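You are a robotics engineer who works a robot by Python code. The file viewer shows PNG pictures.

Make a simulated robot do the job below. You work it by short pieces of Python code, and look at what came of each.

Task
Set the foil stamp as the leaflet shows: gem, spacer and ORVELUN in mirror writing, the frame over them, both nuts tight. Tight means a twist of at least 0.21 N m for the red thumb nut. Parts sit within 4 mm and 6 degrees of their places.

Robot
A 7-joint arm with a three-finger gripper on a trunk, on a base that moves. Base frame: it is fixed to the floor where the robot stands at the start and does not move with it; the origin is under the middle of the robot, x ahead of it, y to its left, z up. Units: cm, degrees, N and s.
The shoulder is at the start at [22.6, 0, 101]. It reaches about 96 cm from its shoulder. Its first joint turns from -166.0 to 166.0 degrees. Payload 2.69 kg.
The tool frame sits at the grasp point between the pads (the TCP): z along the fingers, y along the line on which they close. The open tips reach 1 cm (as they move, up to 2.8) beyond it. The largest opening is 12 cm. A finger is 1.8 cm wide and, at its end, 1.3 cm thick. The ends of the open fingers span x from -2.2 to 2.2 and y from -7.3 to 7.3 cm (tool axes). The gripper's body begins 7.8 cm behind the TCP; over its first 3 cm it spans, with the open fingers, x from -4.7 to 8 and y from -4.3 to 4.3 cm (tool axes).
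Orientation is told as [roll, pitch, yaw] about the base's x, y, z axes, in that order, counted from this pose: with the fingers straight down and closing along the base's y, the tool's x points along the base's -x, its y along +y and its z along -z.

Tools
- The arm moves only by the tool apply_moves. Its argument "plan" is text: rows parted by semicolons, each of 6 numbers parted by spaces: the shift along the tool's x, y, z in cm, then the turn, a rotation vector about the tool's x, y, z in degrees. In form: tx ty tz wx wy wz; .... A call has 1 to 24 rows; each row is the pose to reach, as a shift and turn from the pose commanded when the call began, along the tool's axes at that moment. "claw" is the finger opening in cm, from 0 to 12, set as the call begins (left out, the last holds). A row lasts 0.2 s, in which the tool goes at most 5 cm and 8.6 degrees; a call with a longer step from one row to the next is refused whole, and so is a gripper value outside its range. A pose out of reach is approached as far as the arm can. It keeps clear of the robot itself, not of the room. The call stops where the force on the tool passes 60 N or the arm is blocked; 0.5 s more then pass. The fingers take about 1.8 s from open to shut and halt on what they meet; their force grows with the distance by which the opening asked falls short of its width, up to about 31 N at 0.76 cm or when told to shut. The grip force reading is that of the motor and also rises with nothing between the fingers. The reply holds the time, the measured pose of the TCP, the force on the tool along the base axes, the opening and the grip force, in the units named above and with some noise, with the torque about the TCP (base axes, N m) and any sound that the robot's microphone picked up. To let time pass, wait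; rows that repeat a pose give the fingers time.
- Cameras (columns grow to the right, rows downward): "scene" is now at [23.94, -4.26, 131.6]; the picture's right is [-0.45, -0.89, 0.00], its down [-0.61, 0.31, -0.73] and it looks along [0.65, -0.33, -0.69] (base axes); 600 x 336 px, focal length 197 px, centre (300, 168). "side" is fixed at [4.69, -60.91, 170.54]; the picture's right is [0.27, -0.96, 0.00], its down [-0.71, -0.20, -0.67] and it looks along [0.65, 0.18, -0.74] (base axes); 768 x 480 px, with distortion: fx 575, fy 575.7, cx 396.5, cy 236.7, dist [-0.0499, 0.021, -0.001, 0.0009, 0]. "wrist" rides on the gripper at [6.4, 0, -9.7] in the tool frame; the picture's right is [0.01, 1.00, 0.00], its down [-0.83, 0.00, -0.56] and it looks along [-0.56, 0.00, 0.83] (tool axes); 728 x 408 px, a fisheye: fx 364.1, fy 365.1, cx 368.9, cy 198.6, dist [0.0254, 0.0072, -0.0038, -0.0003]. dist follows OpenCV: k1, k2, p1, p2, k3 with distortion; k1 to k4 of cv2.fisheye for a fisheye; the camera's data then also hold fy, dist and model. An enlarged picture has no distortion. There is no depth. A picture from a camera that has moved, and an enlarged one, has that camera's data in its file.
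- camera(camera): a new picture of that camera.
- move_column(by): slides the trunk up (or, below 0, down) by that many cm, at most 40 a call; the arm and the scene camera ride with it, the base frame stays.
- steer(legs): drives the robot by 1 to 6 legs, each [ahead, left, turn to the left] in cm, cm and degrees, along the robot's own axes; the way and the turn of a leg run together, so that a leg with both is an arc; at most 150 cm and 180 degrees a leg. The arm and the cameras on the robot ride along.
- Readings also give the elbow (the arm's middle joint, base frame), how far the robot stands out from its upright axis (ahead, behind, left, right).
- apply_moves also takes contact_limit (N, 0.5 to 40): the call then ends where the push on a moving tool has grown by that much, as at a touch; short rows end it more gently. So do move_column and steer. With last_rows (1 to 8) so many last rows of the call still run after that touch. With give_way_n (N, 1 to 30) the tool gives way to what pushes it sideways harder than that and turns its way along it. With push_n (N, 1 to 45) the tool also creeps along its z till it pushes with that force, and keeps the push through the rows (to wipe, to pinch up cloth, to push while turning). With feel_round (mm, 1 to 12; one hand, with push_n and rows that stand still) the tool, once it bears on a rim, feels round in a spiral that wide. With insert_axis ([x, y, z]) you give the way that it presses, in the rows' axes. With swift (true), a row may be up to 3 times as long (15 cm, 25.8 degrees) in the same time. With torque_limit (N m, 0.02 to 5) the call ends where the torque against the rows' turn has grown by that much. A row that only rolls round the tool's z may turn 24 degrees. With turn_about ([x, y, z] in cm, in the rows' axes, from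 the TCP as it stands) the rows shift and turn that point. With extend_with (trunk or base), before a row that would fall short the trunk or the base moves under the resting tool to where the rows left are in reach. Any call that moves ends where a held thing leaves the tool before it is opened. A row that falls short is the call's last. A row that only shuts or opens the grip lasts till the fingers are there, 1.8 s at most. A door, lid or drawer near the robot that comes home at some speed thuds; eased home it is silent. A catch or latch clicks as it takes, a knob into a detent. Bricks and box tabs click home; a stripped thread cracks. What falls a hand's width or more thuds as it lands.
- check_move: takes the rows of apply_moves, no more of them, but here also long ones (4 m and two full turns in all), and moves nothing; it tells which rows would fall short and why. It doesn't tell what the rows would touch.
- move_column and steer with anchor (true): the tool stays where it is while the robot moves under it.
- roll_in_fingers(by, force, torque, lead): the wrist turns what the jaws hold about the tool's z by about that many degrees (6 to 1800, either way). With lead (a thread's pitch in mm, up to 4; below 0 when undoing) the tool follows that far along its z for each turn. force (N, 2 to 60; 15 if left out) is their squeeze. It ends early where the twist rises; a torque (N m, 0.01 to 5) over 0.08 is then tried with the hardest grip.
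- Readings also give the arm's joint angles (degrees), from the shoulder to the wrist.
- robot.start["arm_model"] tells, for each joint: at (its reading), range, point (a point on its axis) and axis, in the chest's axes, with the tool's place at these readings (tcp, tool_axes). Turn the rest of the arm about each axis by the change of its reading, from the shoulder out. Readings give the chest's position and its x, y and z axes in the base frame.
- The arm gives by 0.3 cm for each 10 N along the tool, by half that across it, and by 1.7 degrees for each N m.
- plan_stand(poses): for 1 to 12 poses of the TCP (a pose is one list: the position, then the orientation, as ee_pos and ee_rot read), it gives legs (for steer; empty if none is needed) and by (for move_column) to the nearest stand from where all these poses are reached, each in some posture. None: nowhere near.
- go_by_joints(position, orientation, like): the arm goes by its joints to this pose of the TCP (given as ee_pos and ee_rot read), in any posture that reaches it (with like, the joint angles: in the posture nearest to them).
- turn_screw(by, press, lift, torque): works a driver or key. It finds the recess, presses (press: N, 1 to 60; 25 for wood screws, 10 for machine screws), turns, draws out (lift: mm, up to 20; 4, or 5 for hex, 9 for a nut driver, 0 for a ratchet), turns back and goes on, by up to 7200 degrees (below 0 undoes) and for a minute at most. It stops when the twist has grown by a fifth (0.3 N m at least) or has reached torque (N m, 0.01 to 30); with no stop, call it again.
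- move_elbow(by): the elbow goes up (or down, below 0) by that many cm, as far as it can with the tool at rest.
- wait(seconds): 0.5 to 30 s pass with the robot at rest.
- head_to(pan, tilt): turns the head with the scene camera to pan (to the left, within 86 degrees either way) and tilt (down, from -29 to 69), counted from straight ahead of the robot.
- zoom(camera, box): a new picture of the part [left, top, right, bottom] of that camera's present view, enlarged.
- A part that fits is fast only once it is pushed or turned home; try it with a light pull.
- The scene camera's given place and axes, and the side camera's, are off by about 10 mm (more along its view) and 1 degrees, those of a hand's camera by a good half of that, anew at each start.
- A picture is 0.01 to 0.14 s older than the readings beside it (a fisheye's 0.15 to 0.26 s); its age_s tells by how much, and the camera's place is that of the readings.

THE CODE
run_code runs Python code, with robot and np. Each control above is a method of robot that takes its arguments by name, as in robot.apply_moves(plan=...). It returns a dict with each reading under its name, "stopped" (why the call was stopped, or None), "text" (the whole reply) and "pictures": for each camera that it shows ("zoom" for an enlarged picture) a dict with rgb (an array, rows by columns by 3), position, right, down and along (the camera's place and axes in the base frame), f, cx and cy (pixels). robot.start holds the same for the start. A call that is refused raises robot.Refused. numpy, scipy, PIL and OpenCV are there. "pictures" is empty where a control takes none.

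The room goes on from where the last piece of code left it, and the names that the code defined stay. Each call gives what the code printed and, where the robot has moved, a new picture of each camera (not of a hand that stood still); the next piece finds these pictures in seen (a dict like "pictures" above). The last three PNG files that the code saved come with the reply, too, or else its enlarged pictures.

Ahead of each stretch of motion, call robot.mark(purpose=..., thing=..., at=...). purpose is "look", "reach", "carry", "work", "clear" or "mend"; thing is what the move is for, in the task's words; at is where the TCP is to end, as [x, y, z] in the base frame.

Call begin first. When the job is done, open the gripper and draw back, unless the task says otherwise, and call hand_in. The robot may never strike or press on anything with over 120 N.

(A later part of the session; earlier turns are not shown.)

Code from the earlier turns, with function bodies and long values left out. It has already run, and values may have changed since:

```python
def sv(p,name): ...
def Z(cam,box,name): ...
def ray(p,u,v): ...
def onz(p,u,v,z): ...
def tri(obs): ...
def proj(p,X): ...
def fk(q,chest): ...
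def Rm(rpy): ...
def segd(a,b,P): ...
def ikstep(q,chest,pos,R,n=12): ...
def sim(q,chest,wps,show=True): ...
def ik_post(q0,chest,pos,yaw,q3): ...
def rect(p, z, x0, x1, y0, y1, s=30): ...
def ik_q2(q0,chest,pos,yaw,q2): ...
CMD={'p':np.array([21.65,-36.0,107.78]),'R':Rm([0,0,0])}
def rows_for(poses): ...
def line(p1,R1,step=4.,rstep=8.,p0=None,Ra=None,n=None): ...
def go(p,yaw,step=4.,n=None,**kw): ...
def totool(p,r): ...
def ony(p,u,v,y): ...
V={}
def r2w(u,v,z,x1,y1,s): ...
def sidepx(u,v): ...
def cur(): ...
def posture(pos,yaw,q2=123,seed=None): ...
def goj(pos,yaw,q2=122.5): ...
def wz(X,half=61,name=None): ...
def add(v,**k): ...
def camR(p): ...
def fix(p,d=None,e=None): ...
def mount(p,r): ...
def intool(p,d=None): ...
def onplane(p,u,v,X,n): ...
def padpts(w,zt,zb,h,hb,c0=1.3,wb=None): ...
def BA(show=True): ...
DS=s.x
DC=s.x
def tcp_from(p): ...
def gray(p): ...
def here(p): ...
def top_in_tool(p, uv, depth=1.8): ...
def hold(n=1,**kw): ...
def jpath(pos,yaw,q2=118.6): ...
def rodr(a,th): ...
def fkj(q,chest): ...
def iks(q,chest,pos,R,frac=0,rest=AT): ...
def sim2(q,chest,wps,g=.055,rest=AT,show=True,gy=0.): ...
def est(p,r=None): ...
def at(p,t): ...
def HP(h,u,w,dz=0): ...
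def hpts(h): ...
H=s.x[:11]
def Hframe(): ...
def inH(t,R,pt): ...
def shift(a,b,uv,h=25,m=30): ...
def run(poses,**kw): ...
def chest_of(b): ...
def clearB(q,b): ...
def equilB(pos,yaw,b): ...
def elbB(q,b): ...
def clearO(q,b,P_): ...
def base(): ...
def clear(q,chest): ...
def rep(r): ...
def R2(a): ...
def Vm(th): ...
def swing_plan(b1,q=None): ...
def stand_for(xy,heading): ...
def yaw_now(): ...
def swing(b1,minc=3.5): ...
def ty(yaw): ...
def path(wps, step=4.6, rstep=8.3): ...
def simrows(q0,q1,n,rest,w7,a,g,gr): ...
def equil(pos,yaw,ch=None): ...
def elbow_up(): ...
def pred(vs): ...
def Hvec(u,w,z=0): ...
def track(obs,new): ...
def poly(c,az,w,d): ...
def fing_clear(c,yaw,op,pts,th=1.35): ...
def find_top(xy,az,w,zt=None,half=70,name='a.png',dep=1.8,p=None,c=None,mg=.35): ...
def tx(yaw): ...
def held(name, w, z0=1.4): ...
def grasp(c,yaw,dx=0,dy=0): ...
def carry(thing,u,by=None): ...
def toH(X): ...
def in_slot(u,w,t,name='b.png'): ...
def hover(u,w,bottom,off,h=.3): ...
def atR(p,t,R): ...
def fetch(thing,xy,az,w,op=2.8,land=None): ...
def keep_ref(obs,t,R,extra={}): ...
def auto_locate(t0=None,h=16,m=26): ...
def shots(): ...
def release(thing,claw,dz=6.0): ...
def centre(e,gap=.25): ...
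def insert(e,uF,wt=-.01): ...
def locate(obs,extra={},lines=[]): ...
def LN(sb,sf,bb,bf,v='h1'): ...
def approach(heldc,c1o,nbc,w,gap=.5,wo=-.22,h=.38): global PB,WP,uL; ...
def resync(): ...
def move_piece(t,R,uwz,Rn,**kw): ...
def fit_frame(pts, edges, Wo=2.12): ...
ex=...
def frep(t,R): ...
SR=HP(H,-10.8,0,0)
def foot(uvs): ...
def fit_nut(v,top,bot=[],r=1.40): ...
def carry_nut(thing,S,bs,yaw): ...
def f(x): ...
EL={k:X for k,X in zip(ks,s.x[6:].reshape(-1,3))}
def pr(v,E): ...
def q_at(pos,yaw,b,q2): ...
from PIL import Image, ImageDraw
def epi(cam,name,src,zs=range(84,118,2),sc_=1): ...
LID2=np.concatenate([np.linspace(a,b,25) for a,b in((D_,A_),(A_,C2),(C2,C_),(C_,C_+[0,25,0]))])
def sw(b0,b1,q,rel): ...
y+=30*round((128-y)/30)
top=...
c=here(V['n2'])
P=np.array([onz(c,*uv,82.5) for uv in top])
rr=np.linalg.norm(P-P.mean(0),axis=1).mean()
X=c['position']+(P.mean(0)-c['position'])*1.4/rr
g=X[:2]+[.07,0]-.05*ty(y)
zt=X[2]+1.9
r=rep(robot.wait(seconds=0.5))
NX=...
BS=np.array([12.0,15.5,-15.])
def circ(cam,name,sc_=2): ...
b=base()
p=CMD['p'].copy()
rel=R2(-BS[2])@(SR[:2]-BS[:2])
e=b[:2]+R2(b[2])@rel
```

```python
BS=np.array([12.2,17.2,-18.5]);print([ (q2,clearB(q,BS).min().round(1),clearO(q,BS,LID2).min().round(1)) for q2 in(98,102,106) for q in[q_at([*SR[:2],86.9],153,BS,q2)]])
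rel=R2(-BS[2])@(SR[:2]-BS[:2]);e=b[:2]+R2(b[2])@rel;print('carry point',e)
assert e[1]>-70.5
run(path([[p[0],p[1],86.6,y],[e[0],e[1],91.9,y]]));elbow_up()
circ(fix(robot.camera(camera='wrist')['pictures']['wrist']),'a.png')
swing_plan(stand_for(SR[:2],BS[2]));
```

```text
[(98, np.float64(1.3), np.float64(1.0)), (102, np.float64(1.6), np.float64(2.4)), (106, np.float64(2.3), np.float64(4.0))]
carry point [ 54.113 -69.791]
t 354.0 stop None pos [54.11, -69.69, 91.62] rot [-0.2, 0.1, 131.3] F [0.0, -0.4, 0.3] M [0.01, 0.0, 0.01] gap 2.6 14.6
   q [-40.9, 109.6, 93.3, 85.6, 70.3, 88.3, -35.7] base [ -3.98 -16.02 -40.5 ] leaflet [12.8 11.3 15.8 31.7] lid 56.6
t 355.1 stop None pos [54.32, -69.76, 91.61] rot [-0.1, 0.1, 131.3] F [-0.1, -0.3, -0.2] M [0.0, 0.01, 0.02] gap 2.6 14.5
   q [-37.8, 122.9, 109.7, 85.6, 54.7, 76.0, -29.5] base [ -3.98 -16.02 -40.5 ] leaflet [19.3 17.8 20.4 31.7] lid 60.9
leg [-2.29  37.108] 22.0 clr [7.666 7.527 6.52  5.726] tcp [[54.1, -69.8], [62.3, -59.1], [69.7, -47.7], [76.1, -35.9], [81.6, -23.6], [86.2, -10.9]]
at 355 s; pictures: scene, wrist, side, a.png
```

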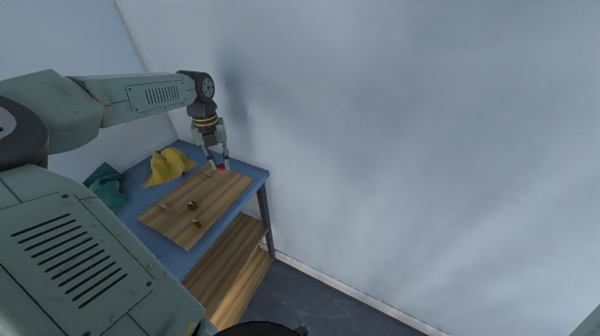

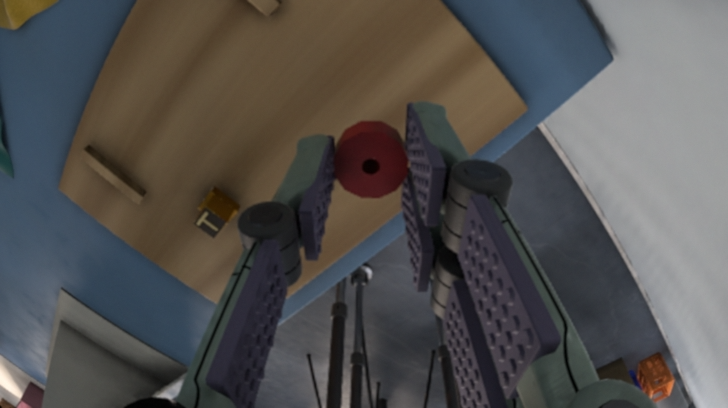

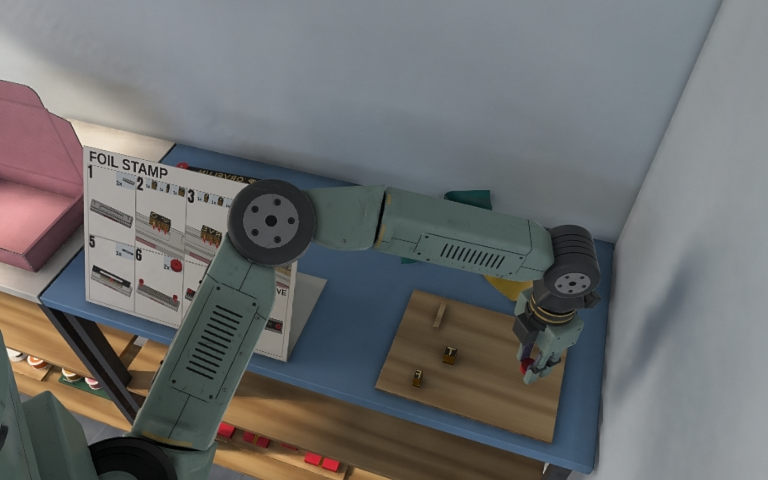

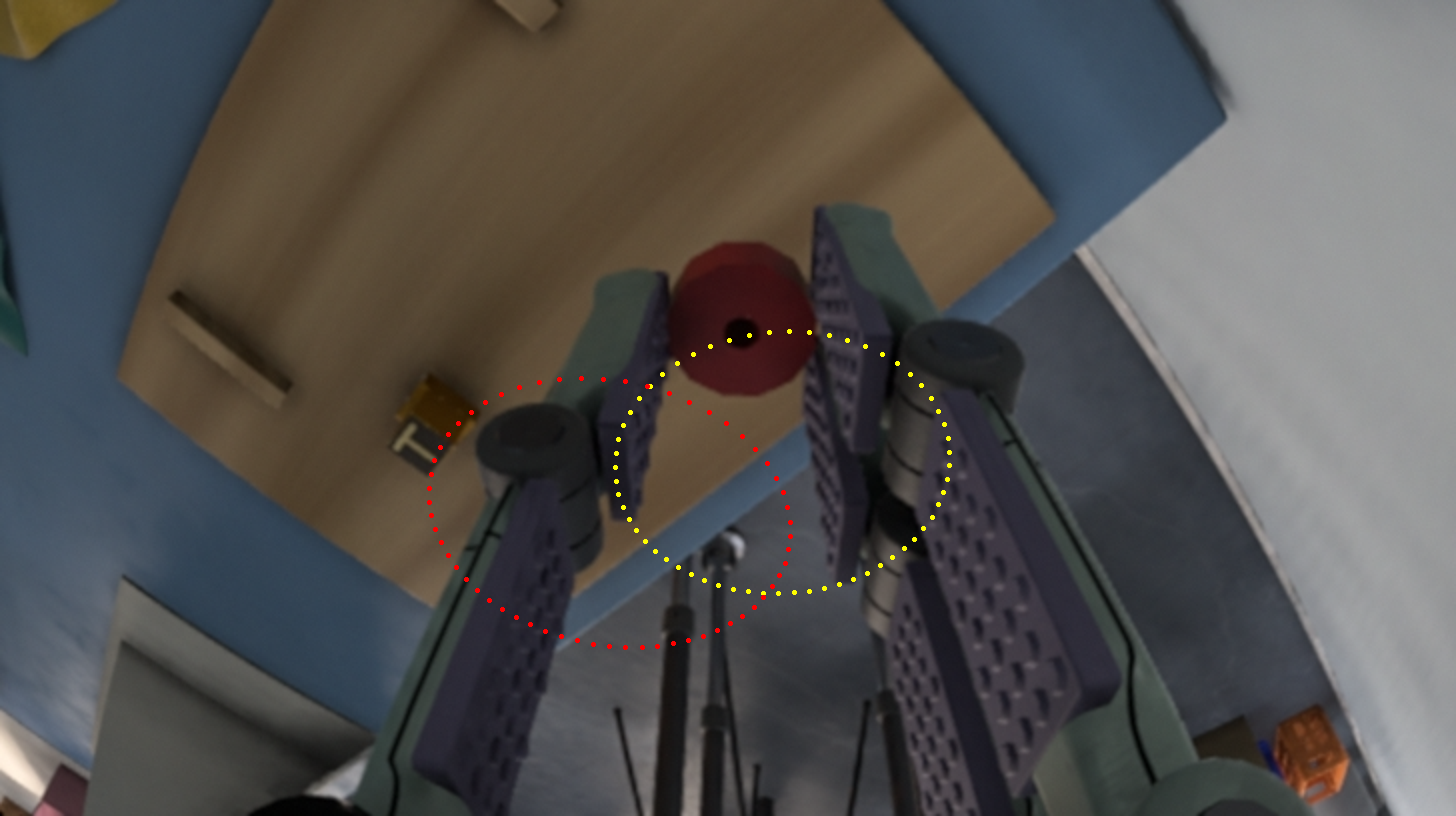

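```python
robot.mark(purpose='look',thing='floor at the stand for the right stud',at=[float(x) for x in CMD['p']])
r=robot.head_to(pan=86,tilt=62);rep(r)
circ(fix(robot.camera(camera='scene')['pictures']['scene'],DC),'a.png')
```

```text
t 357.4 stop None pos [54.31, -69.76, 91.64] rot [-0.1, 0.1, 131.3] F [0.0, 0.3, 0.3] M [-0.01, -0.01, 0.06] gap 2.6 15.2
   q [-37.9, 122.9, 109.6, 85.6, 54.8, 76.1, -29.5] base [ -3.98 -16.02 -40.5 ] leaflet [19.3 17.8 20.3 31.7] lid 60.9
at 357 s; pictures: scene, wrist, side, a.png
```

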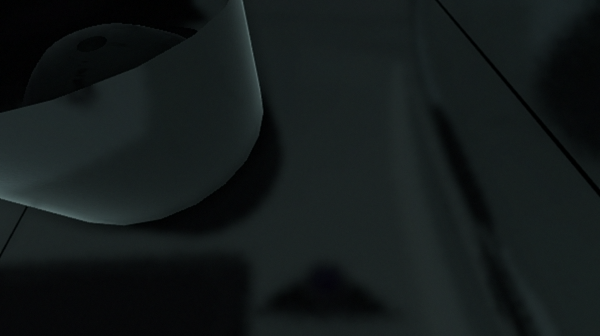

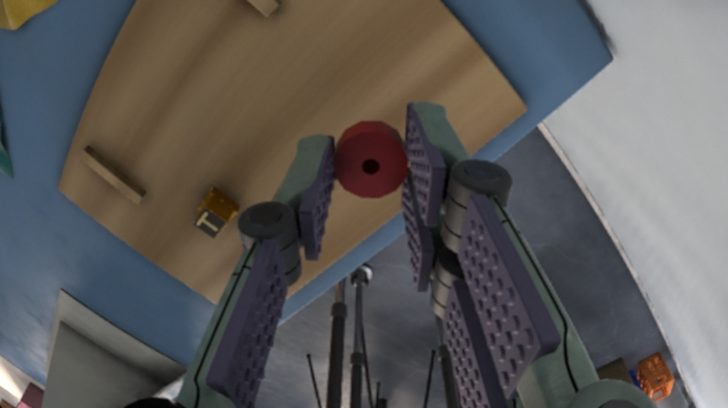

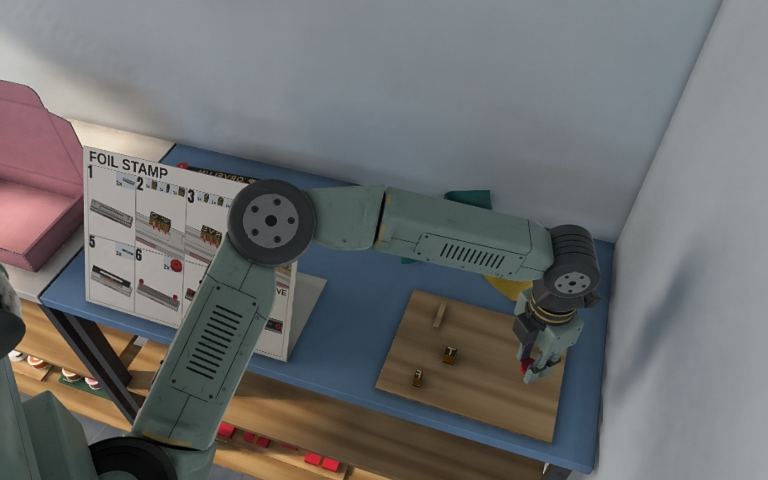

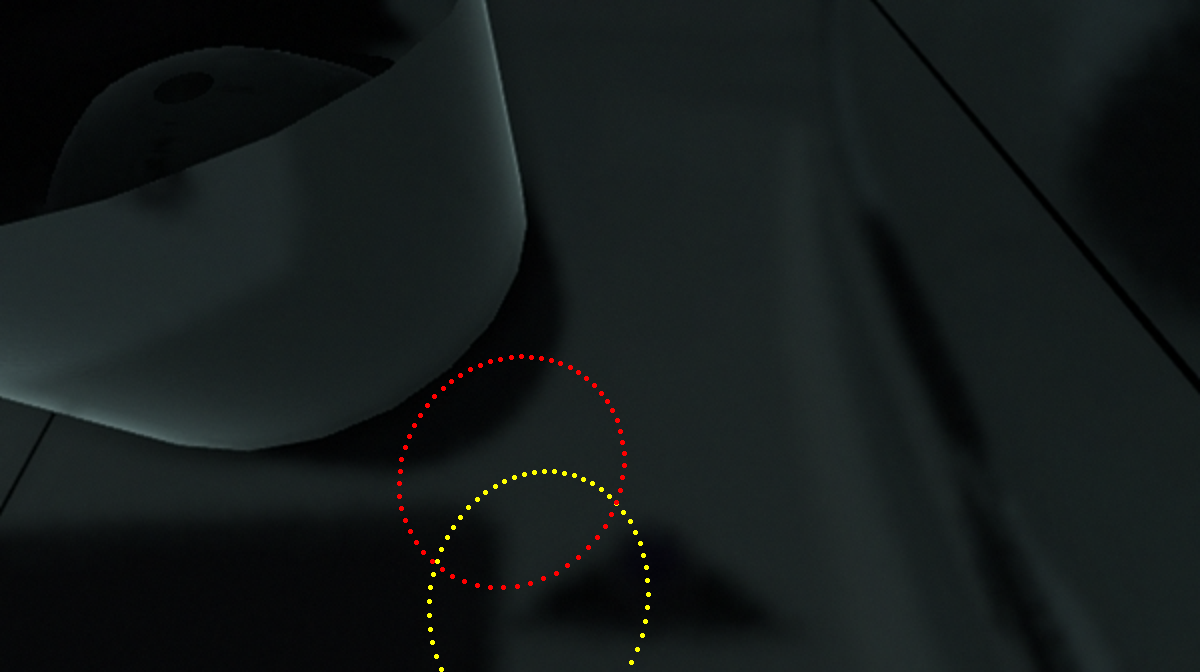

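```python
robot.head_to(pan=-10,tilt=43)
robot.mark(purpose='carry',thing='second red thumb nut',at=[float(SR[0]),float(SR[1]),87.4])
r=swing(stand_for(SR[:2]-[.1,.3],BS[2]))
V['c1']=Z('wrist',[160,0,520,300],'a.png');V['n4']=Z('wrist',[308,110,428,230],'b.png')
```

```text
leg [-2.229 36.796] 22.0 clr [7.711 7.544 6.554 5.731] tcp [[54.1, -69.8], [62.3, -59.1], [69.6, -47.9], [76.0, -36.1], [81.5, -23.8], [86.1, -11.2]]
steer None
t 363.5 stop None pos [86.49, -10.81, 91.7] rot [0.0, 0.1, 153.3] F [0.1, -0.1, -0.1] M [-0.01, -0.01, 0.01] gap 2.6 14.5
   q [-37.8, 122.9, 109.6, 85.6, 54.8, 76.1, -29.5] base [ 12.93  17.15 -18.8 ] leaflet [ 7.4  8.1 11.1 14.5] lid 11.3
at 364 s; pictures: scene, wrist, side, a.png, b.png
```

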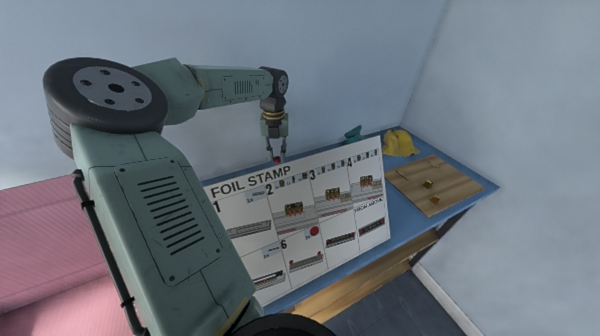

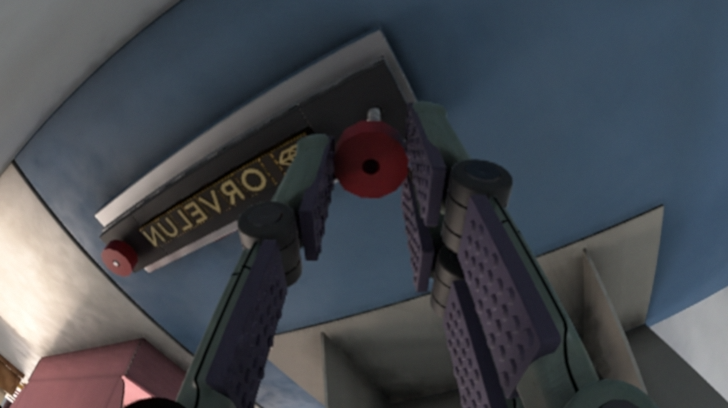

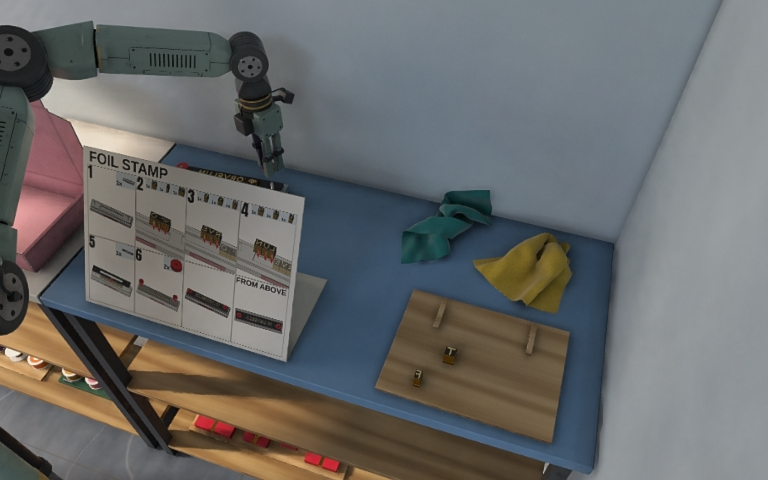

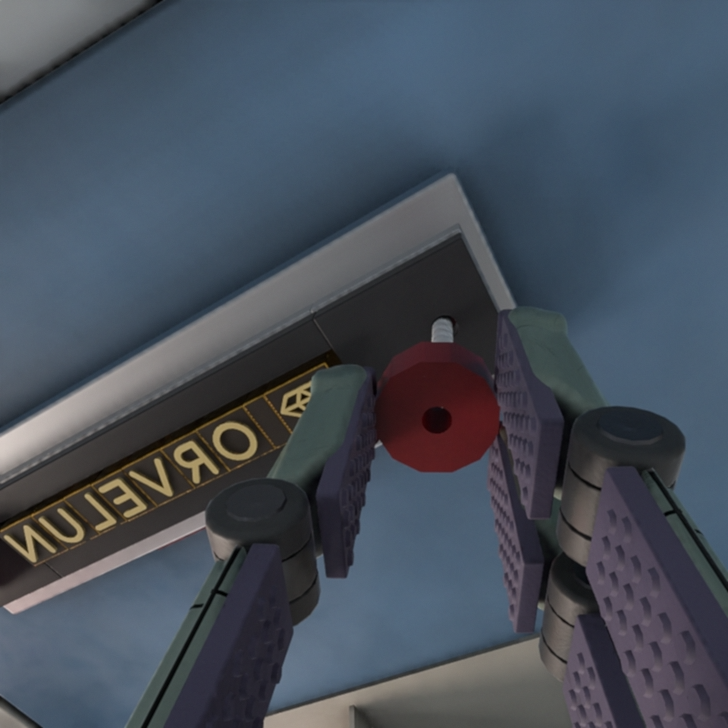

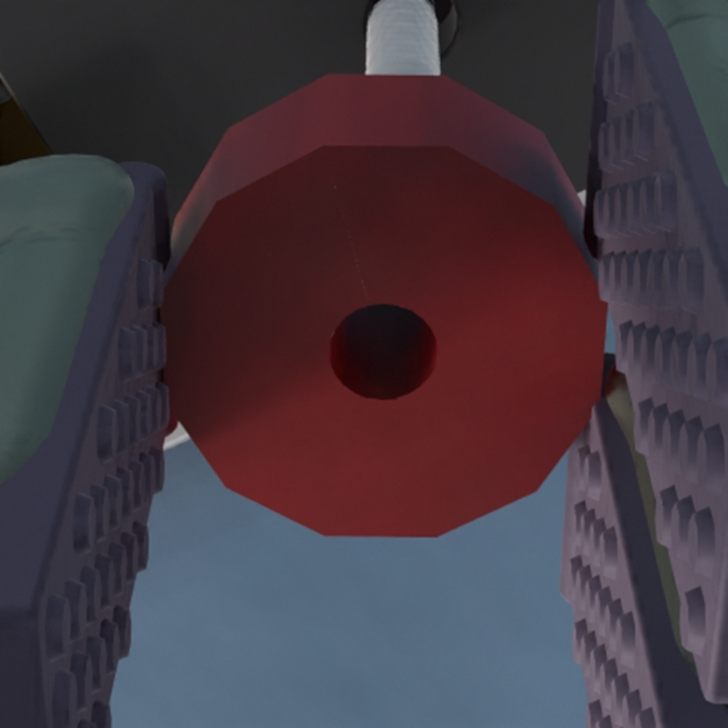

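```python
V['c2']=Z('wrist',[285,15,425,155],'a.png');V['c4']=Z('wrist',[180,90,340,250],'b.png');V['c5']=Z('wrist',[80,180,200,300],'c.png')
print([ (q2,clearB(q,base()).round(1),clearO(q,base(),LID2).min().round(1)) for q2 in(98,102,106) for q in[q_at([*SR[:2],86.9],153,base(),q2)]])
```

```text
[(98, array([ 1.3,  2.1,  6.5, 14.2]), np.float64(0.4)), (102, array([ 1.7,  2.3,  6.7, 14.2]), np.float64(1.8)), (106, array([ 2.3,  2.8,  7. , 14.2]), np.float64(3.5))]
at 364 s; pictures: a.png, b.png, c.png
```

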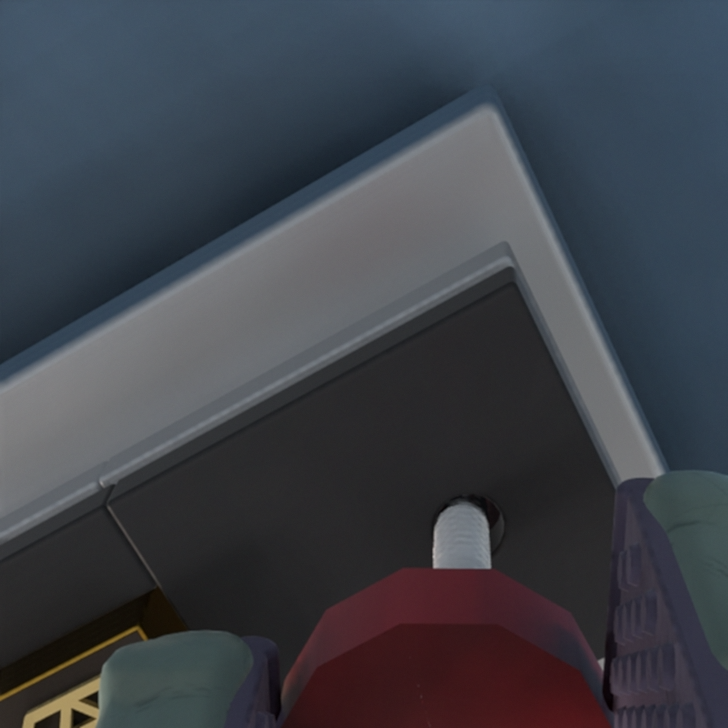

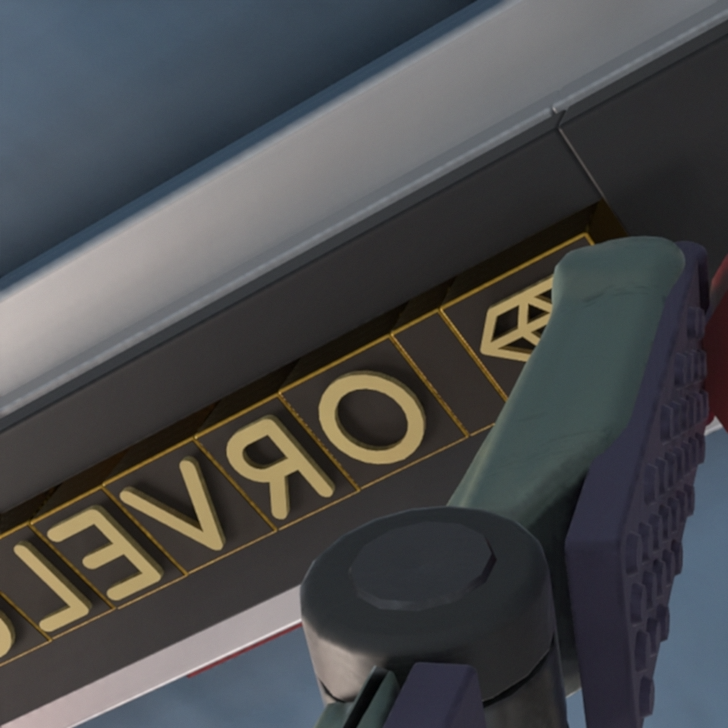

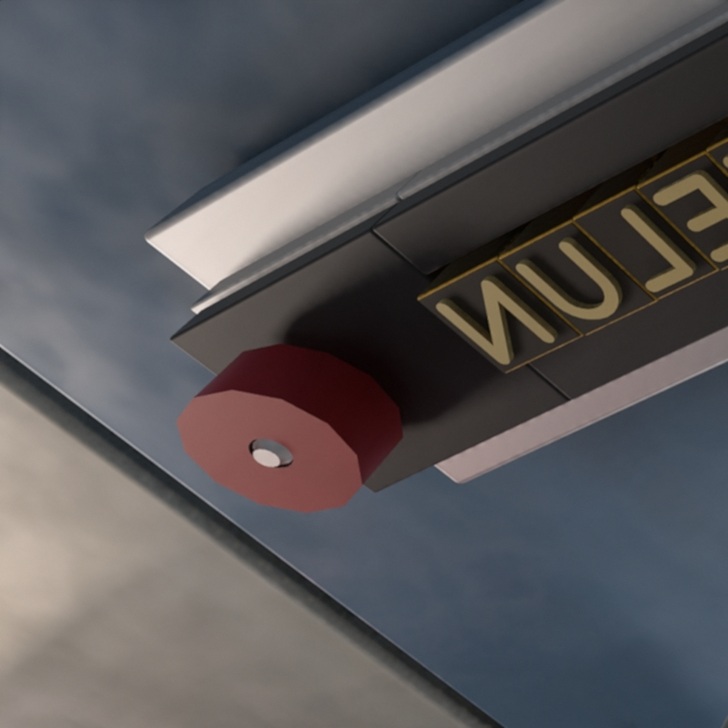

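```python
E2=dict(ex);E2.update(EL)
t5,R5=locate(dict(c4=dict(g1=(438,309),s1=(391,335),s2=(468,435),o1=(280,392),o2=(358,491),r1=(197,438),r2=(276,531),v1=(104,486),v2=(186,575),e1=(32,523),e2=(115,608)),c5=dict(stud=(266,458),pb=(144,237),l1=(574,219),l2=(657,299))),E2)
c=atR(V['c2'],t5,R5);ER={}
for k,uv,z in(('pRb',(490,103),-.8),('bRb',(511,260),0),('fRb',(514,281),.78),('bjR',(101,483),0),('fjR',(107,503),.78),('hole',(469,528),.78),('studbase',(461,529),.78),('gem',(139,626),1.57)):
    ER[k]=onz(c,*uv,H[2]+z);print(k,toH(ER[k]).round(3))
print('stud sides',toH(onz(c,433,560,H[2]+1.6)),toH(onz(c,490,560,H[2]+1.6)))
c_=atR(V['c5'],t5,R5);print('N',toH(onz(c_,417,298,H[2]+1.57)),toH(onz(c_,505,373,H[2]+1.57)),'blockL',toH(onz(c_,192,308,H[2])),toH(onz(c_,399,197,H[2])))
cw=atR(V['c1'],t5,R5);print('wall',[onz(cw,*uv,80).round(1) for uv in((5,100),(80,52),(160,2))])
NB=np.array([NX[0],NX[1]+.015,NX[2]+1.6]);print('nut bottom',inH(t5,R5,NB))
```

```text
drop r1 drop v1 drop e1 TCP-cmd [ 0.036 -0.021 -0.048] rot [-0.156 -0.04  -0.009] res [0.6 2.  0.4 3.  2.4 2.5 2.2 0.7 1.8 1.  2.  1.6] []
pRb [-12.966   3.471  -0.8  ]
bRb [-12.516   2.126   0.   ]
fRb [-12.501   2.083   0.78 ]
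bjR [-7.325  2.142  0.   ]
fjR [-7.522  2.078  0.78 ]
hole [-10.908  -0.018   0.78 ]
studbase [-10.824   0.013   0.78 ]
gem [-7.33  0.93  1.57]
stud sides [-10.534   0.114   1.6  ] [-11.072  -0.168   1.6  ]
N [6.889 0.939 1.57 ] [ 6.891 -0.836  1.57 ] blockL [12.44   2.152  0.   ] [7.306 2.117 0.   ]
wall [array([97.3, -1.6, 80. ]), array([97.2, -4.5, 80. ]), array([97. , -7.4, 80. ])]
nut bottom [-10.779   0.232   5.406]
at 364 s; pictures: none, as the robot has not moved
```

```python
ER['stud']=HP(H,-10.815,-.012,2.47)
c=atR(V['c4'],t5,R5)
for k,uv in dict(g1=(438,309),s1=(391,335),s2=(468,435),o1=(280,392),o2=(358,491),r1=(197,438),r2=(276,531)).items():ER[k]=onz(c,*uv,H[2]+1.57)
Rt=Rm([0,0,153.3]);tt=ER['stud']+[0,0,.4]-Rt@NB;pt=CMD['p']+(tt-t5);print(tt,pt)
r=run([(CMD['p']+(pt-CMD['p'])*[.9,.9,.65],Rt),(pt,Rt)])
r=rep(robot.wait(seconds=0.5))
V['c3']=Z('wrist',[275,15,435,175],'a.png');V['c6']=Z('wrist',[160,100,320,260],'b.png');pr('c3',ER);pr('c6',ER)
```

```text
[ 86.244 -10.863  89.116] [ 86.208 -10.842  89.163]
t 364.9 stop None pos [86.3, -10.95, 89.19] rot [0.0, 0.2, 153.3] F [-1.0, -0.1, -0.5] M [-0.02, -0.01, 0.02] gap 2.6 14.4
   q [-38.9, 117.9, 106.4, 87.4, 60.8, 76.7, -32.8] base [ 12.93  17.16 -18.8 ] leaflet [ 5.5  6.1  9.3 14.2] lid 8.5
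t 365.4 stop None pos [86.29, -10.95, 89.19] rot [0.0, 0.2, 153.3] F [-0.6, -0.5, 0.0] M [0.01, 0.0, 0.0] gap 2.6 14.1
   q [-38.9, 117.9, 106.4, 87.3, 60.8, 76.7, -32.8] base [ 12.93  17.16 -18.8 ] leaflet [ 5.5  6.1  9.3 14.2] lid 8.5
{'pRb': (467, 102), 'bRb': (489, 261), 'fRb': (491, 283), 'bjR': (80, 482), 'fjR': (84, 505), 'hole': (447, 528), 'studbase': (439, 529), 'gem': (116, 628), 'stud': (440, 596)}
{'bjR': (586, 124), 'fjR': (590, 145), 'gem': (621, 263), 'g1': (460, 345), 's1': (409, 372), 's2': (497, 477), 'o1': (290, 432), 'o2': (379, 536), 'r1': (202, 481), 'r2': (292, 577)}
at 365 s; pictures: scene, wrist, side, a.png, b.png
```

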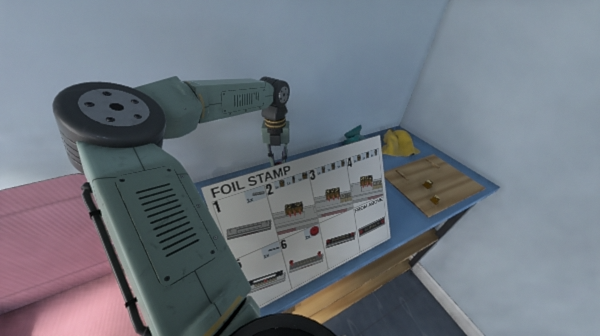

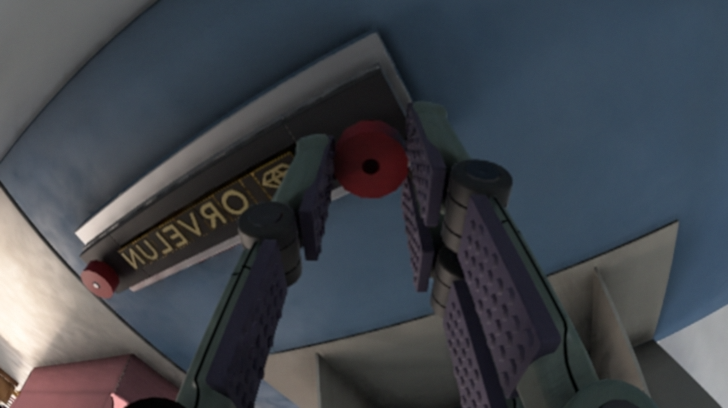

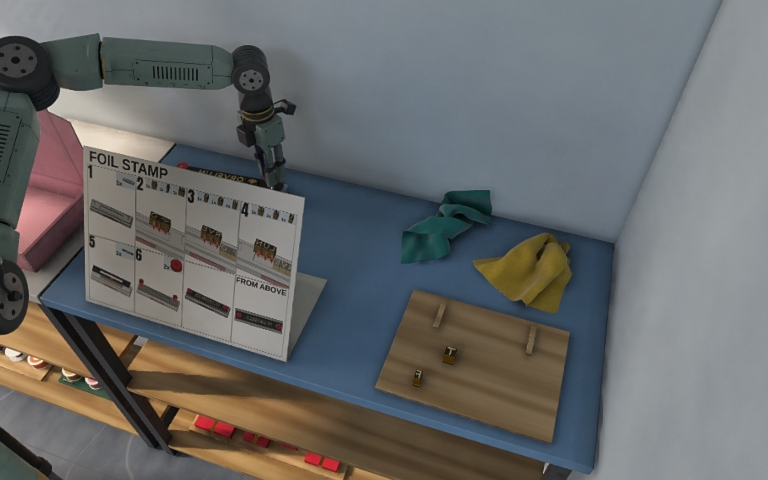

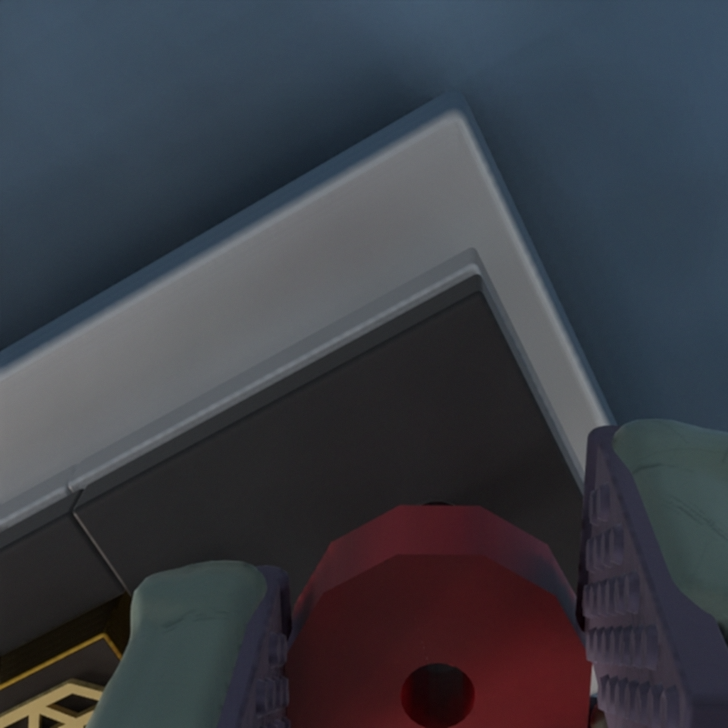

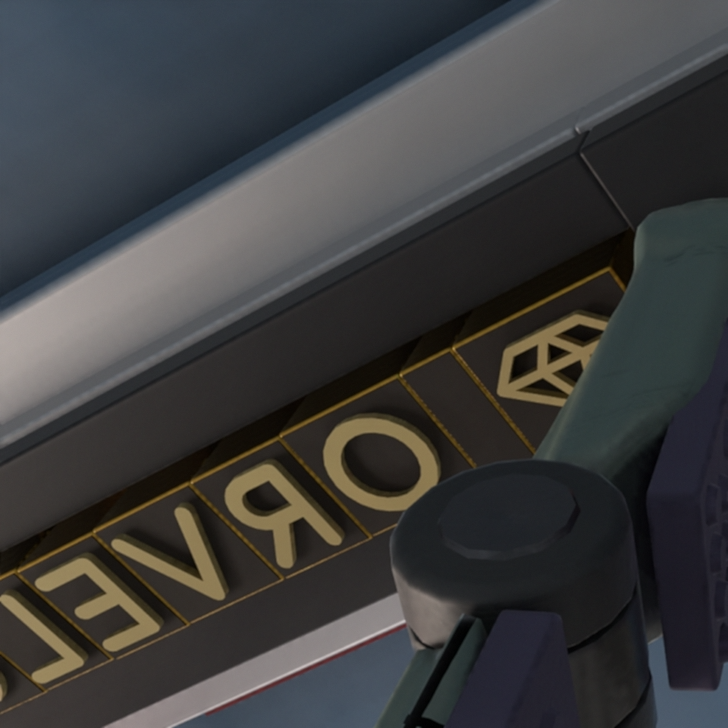

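```python
t6,R6=locate(dict(c3=dict(pRb=(457,108),bRb=(479,266),fRb=(482,289),bjR=(70,487),fjR=(74,511),gem=(105,633)),c6=dict(g1=(451,348),s1=(400,375),o1=(282,435),o2=(371,538),r1=(193,483),r2=(283,579))),ER)
d=inH(t6,R6,NB)-toH(ER['stud']);print('nut-stud',d);assert np.abs(d[:2]).max()<.2
p=CMD['p']+Hvec(-d[0]*.6,-d[1]*.6,0)
r=run([(p-[0,0,z],Rt) for z in (0.12,0.4,0.7,1.05,1.4,1.7,1.9,2.1)],contact_limit=3)
r=rep(robot.wait(seconds=0.5));print(r['mean force'],CMD['p'])
V['c3']=Z('wrist',[275,15,435,175],'a.png');V['n4']=Z('wrist',[308,110,428,230],'b.png')
```

```text
TCP-cmd [-0.002 -0.127 -0.023] rot [0.07  0.015 0.103] res [0.3 0.6 1.1 0.8 2.1 0.9 0.2 0.7 0.6 0.6 0.5 0.8] []
nut-stud [-0.107 -0.024  0.425]
t 367.5 stop stopped in row 8: the force on the tool changed by as much as was asked; the commanded pose now lies on the row's line, as far along as the tool got pos [86.32, -10.81, 87.48] rot [0.0, 0.2, 153.3] F [0.1, 0.8, 0.0] M [0.04, -0.02, 0.01] gap 2.6 14.3
   q [-40.7, 109.3, 98.6, 88.0, 70.5, 82.5, -36.5] base [ 12.93  17.16 -18.8 ] leaflet [ 2.9  3.4  7.5 14.2] lid 4.3
t 368.0 stop None pos [86.31, -10.81, 87.48] rot [-0.2, 0.3, 153.3] F [2.9, 0.1, 0.6] M [0.01, -0.06, -0.01] gap 2.6 14.2
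   q [-40.8, 109.3, 98.6, 88.2, 70.6, 82.3, -36.6] base [ 12.94  17.16 -18.8 ] leaflet [ 2.9  3.5  7.5 14.2] lid 4.3
[1.79, 0.08, 0.33] [ 86.221 -10.778  87.263]
at 368 s; pictures: scene, wrist, side, a.png, b.png
```

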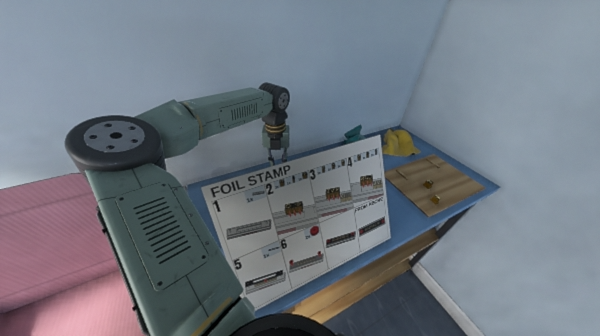

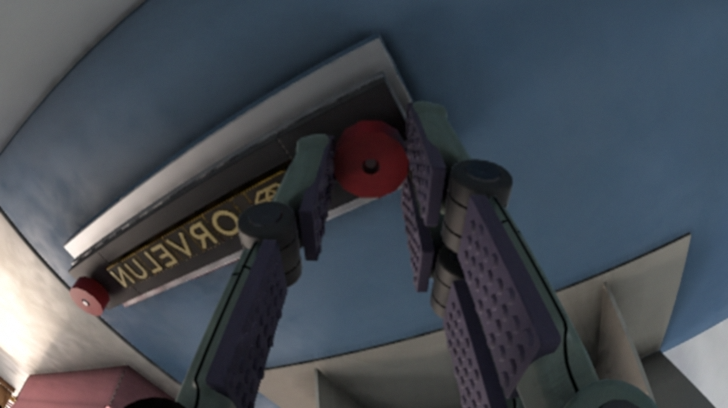

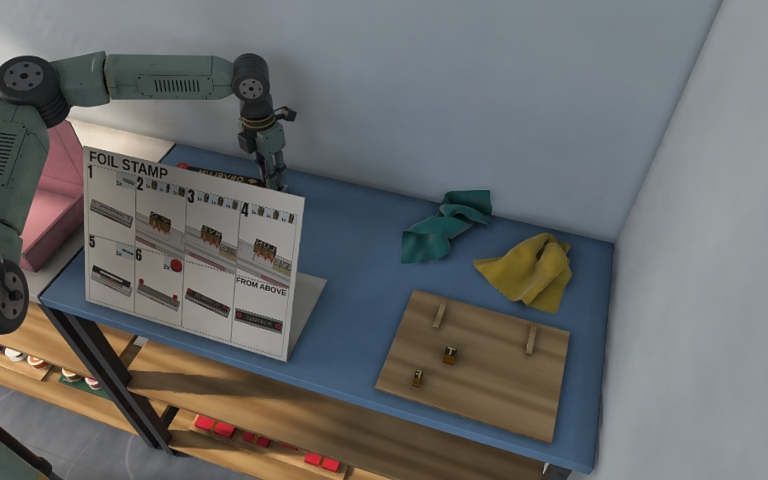

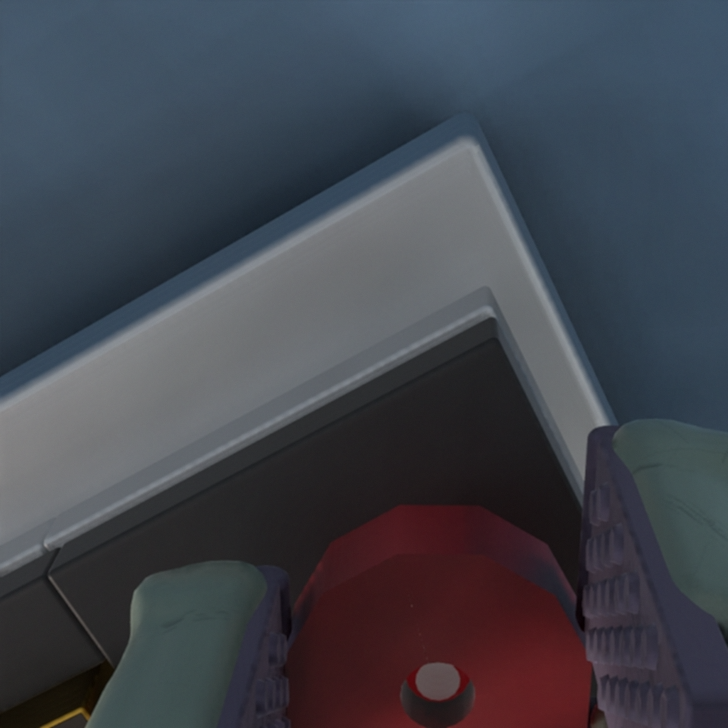

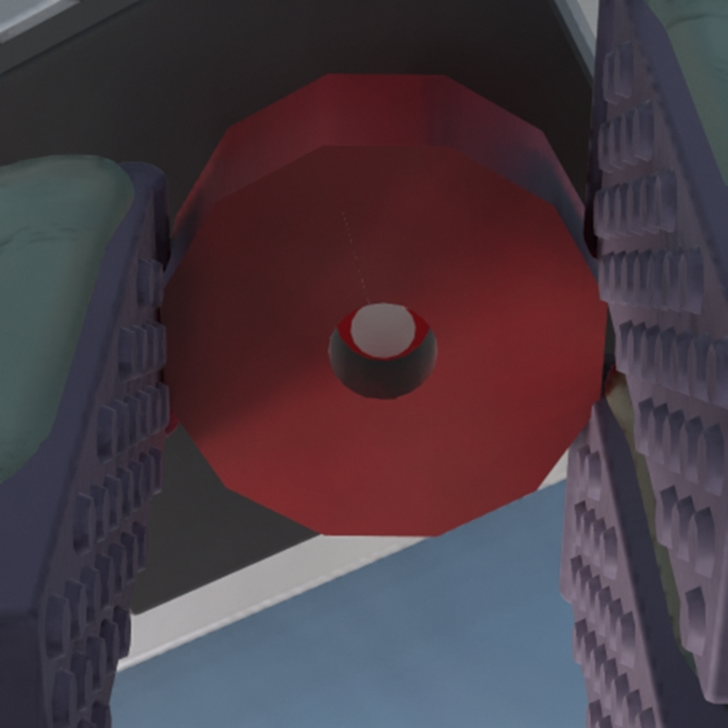

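```python
robot.mark(purpose='work',thing='second red thumb nut',at=[86.3,-10.8,87.05])
r=robot.roll_in_fingers(by=1750,lead=1.0,force=15,torque=0.32);print(r['text']);rep(r)
V['c3']=Z('wrist',[160,0,560,330],'a.png');V['n4']=Z('wrist',[308,110,428,230],'b.png');Z('side',[0,30,330,240],'c.png');
```

```text
t: 429.4
ee_pos: [86.23, -11.0, 87.19]
ee_rot: [-0.6, 0.4, 118.7]
contact_force: [0.0, -0.5, -0.5]
mean force: [0.07, 0.12, -0.14]
moment: [-0.01, 0.03, 0.02]
finger_gap: 4.02
finger_force: 0.1
joint angles: [-41.2, 105.3, 94.7, 88.3, 75.0, 85.6, -3.3]
elbow: [67.77, 20.03, 112.22]
trunk travel left (down, up): [-60.8, 0.5]
robot x, y, heading: [12.93, 17.16, -18.8]
stands out: [85.9, 30.6, 30.6, 30.6]
chest position: [24.54, 13.17, 103.03]
chest axes: [[0.9475, -0.3196, 0.0], [0.3196, 0.9475, 0.0], [0.0, 0.0, 1.0]]
head pan, tilt: [-10.1, 43.0]
fingers rolled: 1475.0
strokes: 11
stopped: the twist at the wrist rose to the torque asked for
t 429.4 stop the twist at the wrist rose to the torque asked for pos [86.23, -11.0, 87.19] rot [-0.6, 0.4, 118.7] F [0.0, -0.5, -0.5] M [-0.01, 0.03, 0.02] gap 4.02 0.1
   q [-41.2, 105.3, 94.7, 88.3, 75.0, 85.6, -3.3] base [ 12.93  17.16 -18.8 ] leaflet [ 2.   2.6  7.  14.1] lid 2.7
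at 429 s; pictures: scene, wrist, side, a.png, b.png, c.png
```

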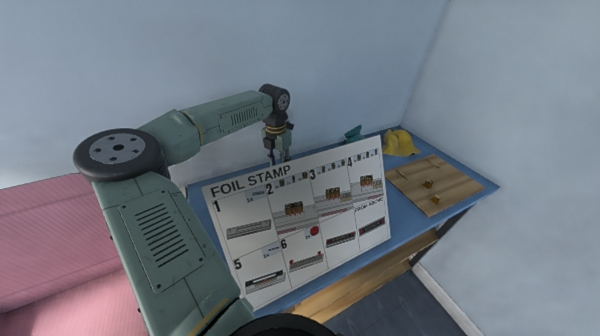

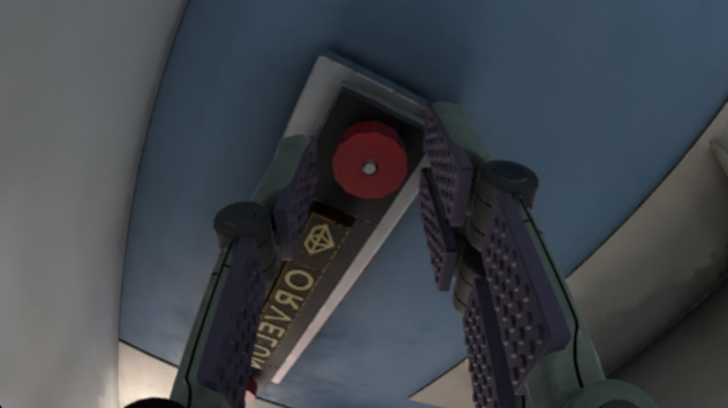

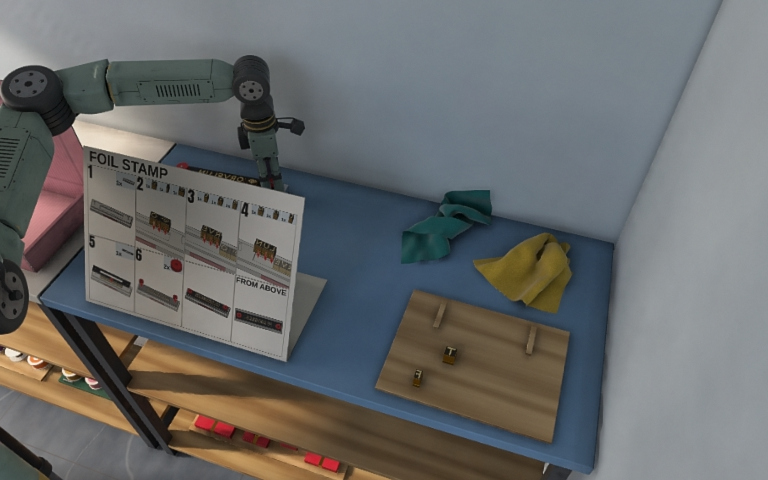

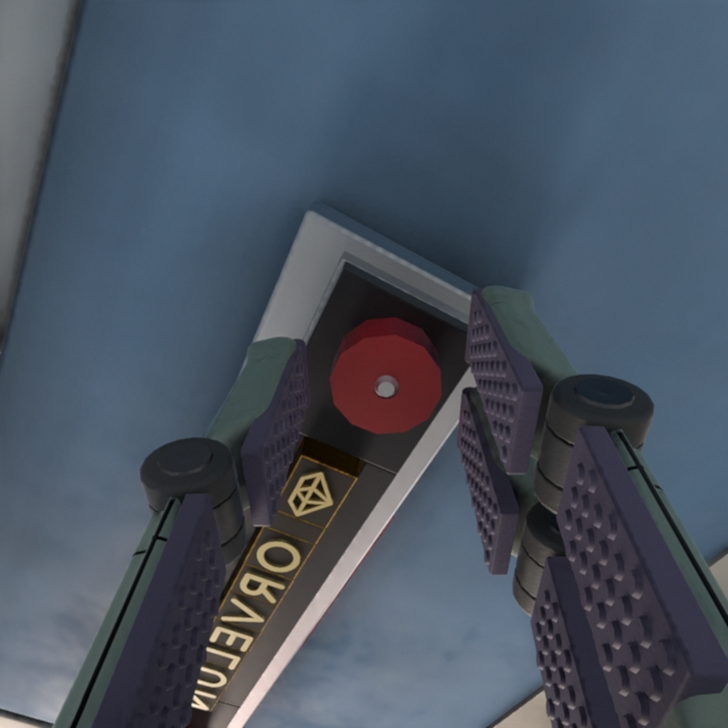

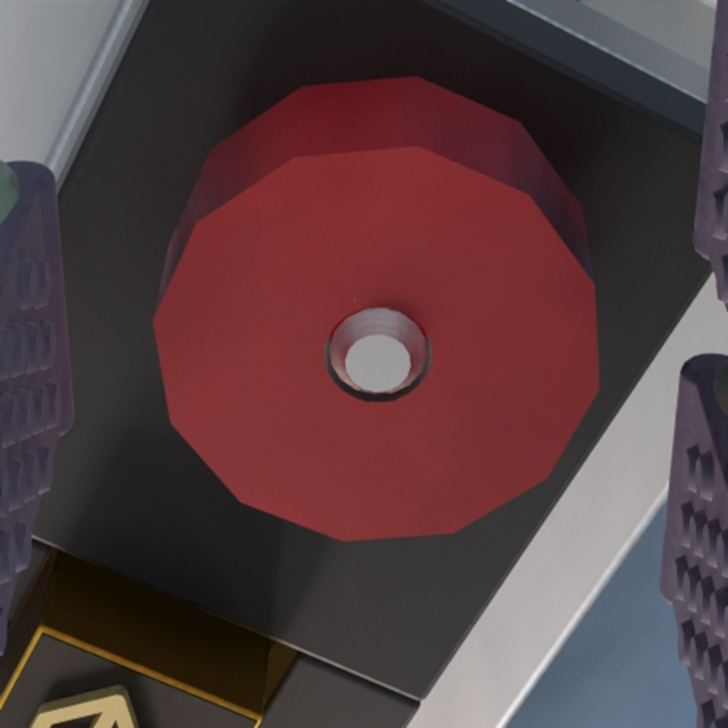

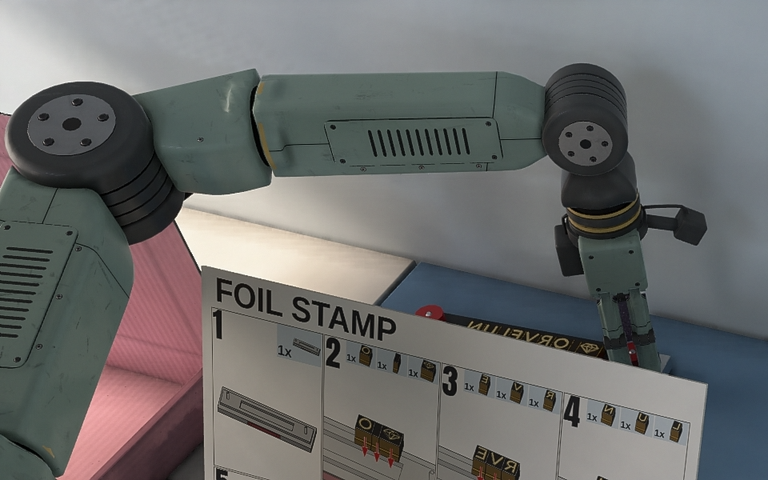

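```python
resync();p=CMD['p'].copy();y=yaw_now()
for z in(88,92,96,100):
    q=equilB([*p[:2],z],y,base());print(z,q.round(0),clearB(q,base()).round(1),clearO(q,base(),LID2).round(1))
robot.mark(purpose='clear',thing='second red thumb nut',at=[float(p[0]),float(p[1]),100.0])
r=run([(p+[0,0,2.8],CMD['R']),(np.r_[p[:2],94.9],CMD['R']),(np.r_[p[:2],99.8],CMD['R'])])
r=rep(robot.wait(seconds=0.5));resync()
V['z1']=Z('wrist',[170,20,490,340],'a.png');V['z2']=Z('wrist',[290,30,430,170],'b.png');Z('side',[160,130,310,220],'c.png');
```

```text
88 [-41.  99.  87.  88.  81.  93.  -5.] [ 1.3  2.   6.6 14.1] [ 2.3  0.8  8.8 28.5]
92 [-41. 101.  83.  86.  80.  97.  -4.] [ 1.3  1.9  7.2 14.1] [ 3.3  1.8 10.2 28.5]
96 [-40. 103.  80.  84.  78. 101.  -3.] [ 1.3  1.9  8.2 14.1] [ 4.5  3.  11.9 28.5]
100 [-39. 105.  77.  80.  77. 105.  -2.] [ 1.5  2.1  9.6 14.2] [ 6.1  4.6 13.8 28.8]
t 430.5 stop None pos [86.44, -11.0, 100.1] rot [-0.5, 0.5, 118.7] F [-0.2, -0.1, 1.0] M [-0.01, 0.01, 0.03] gap 4.02 0.1
   q [-39.6, 114.0, 87.0, 79.7, 67.2, 96.4, 0.6] base [ 12.93  17.16 -18.8 ] leaflet [ 4.7  5.3 11.5 14.5] lid 7.4
t 431.0 stop None pos [86.47, -11.06, 99.83] rot [-0.6, 0.4, 118.7] F [-0.5, 0.2, -0.5] M [0.0, 0.01, 0.03] gap 4.02 0.0
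   q [-39.6, 113.9, 87.1, 79.9, 67.3, 96.3, 0.5] base [ 12.93  17.16 -18.8 ] leaflet [ 4.7  5.2 11.4 14.4] lid 7.3
at 431 s; pictures: scene, wrist, side, a.png, b.png, c.png
```

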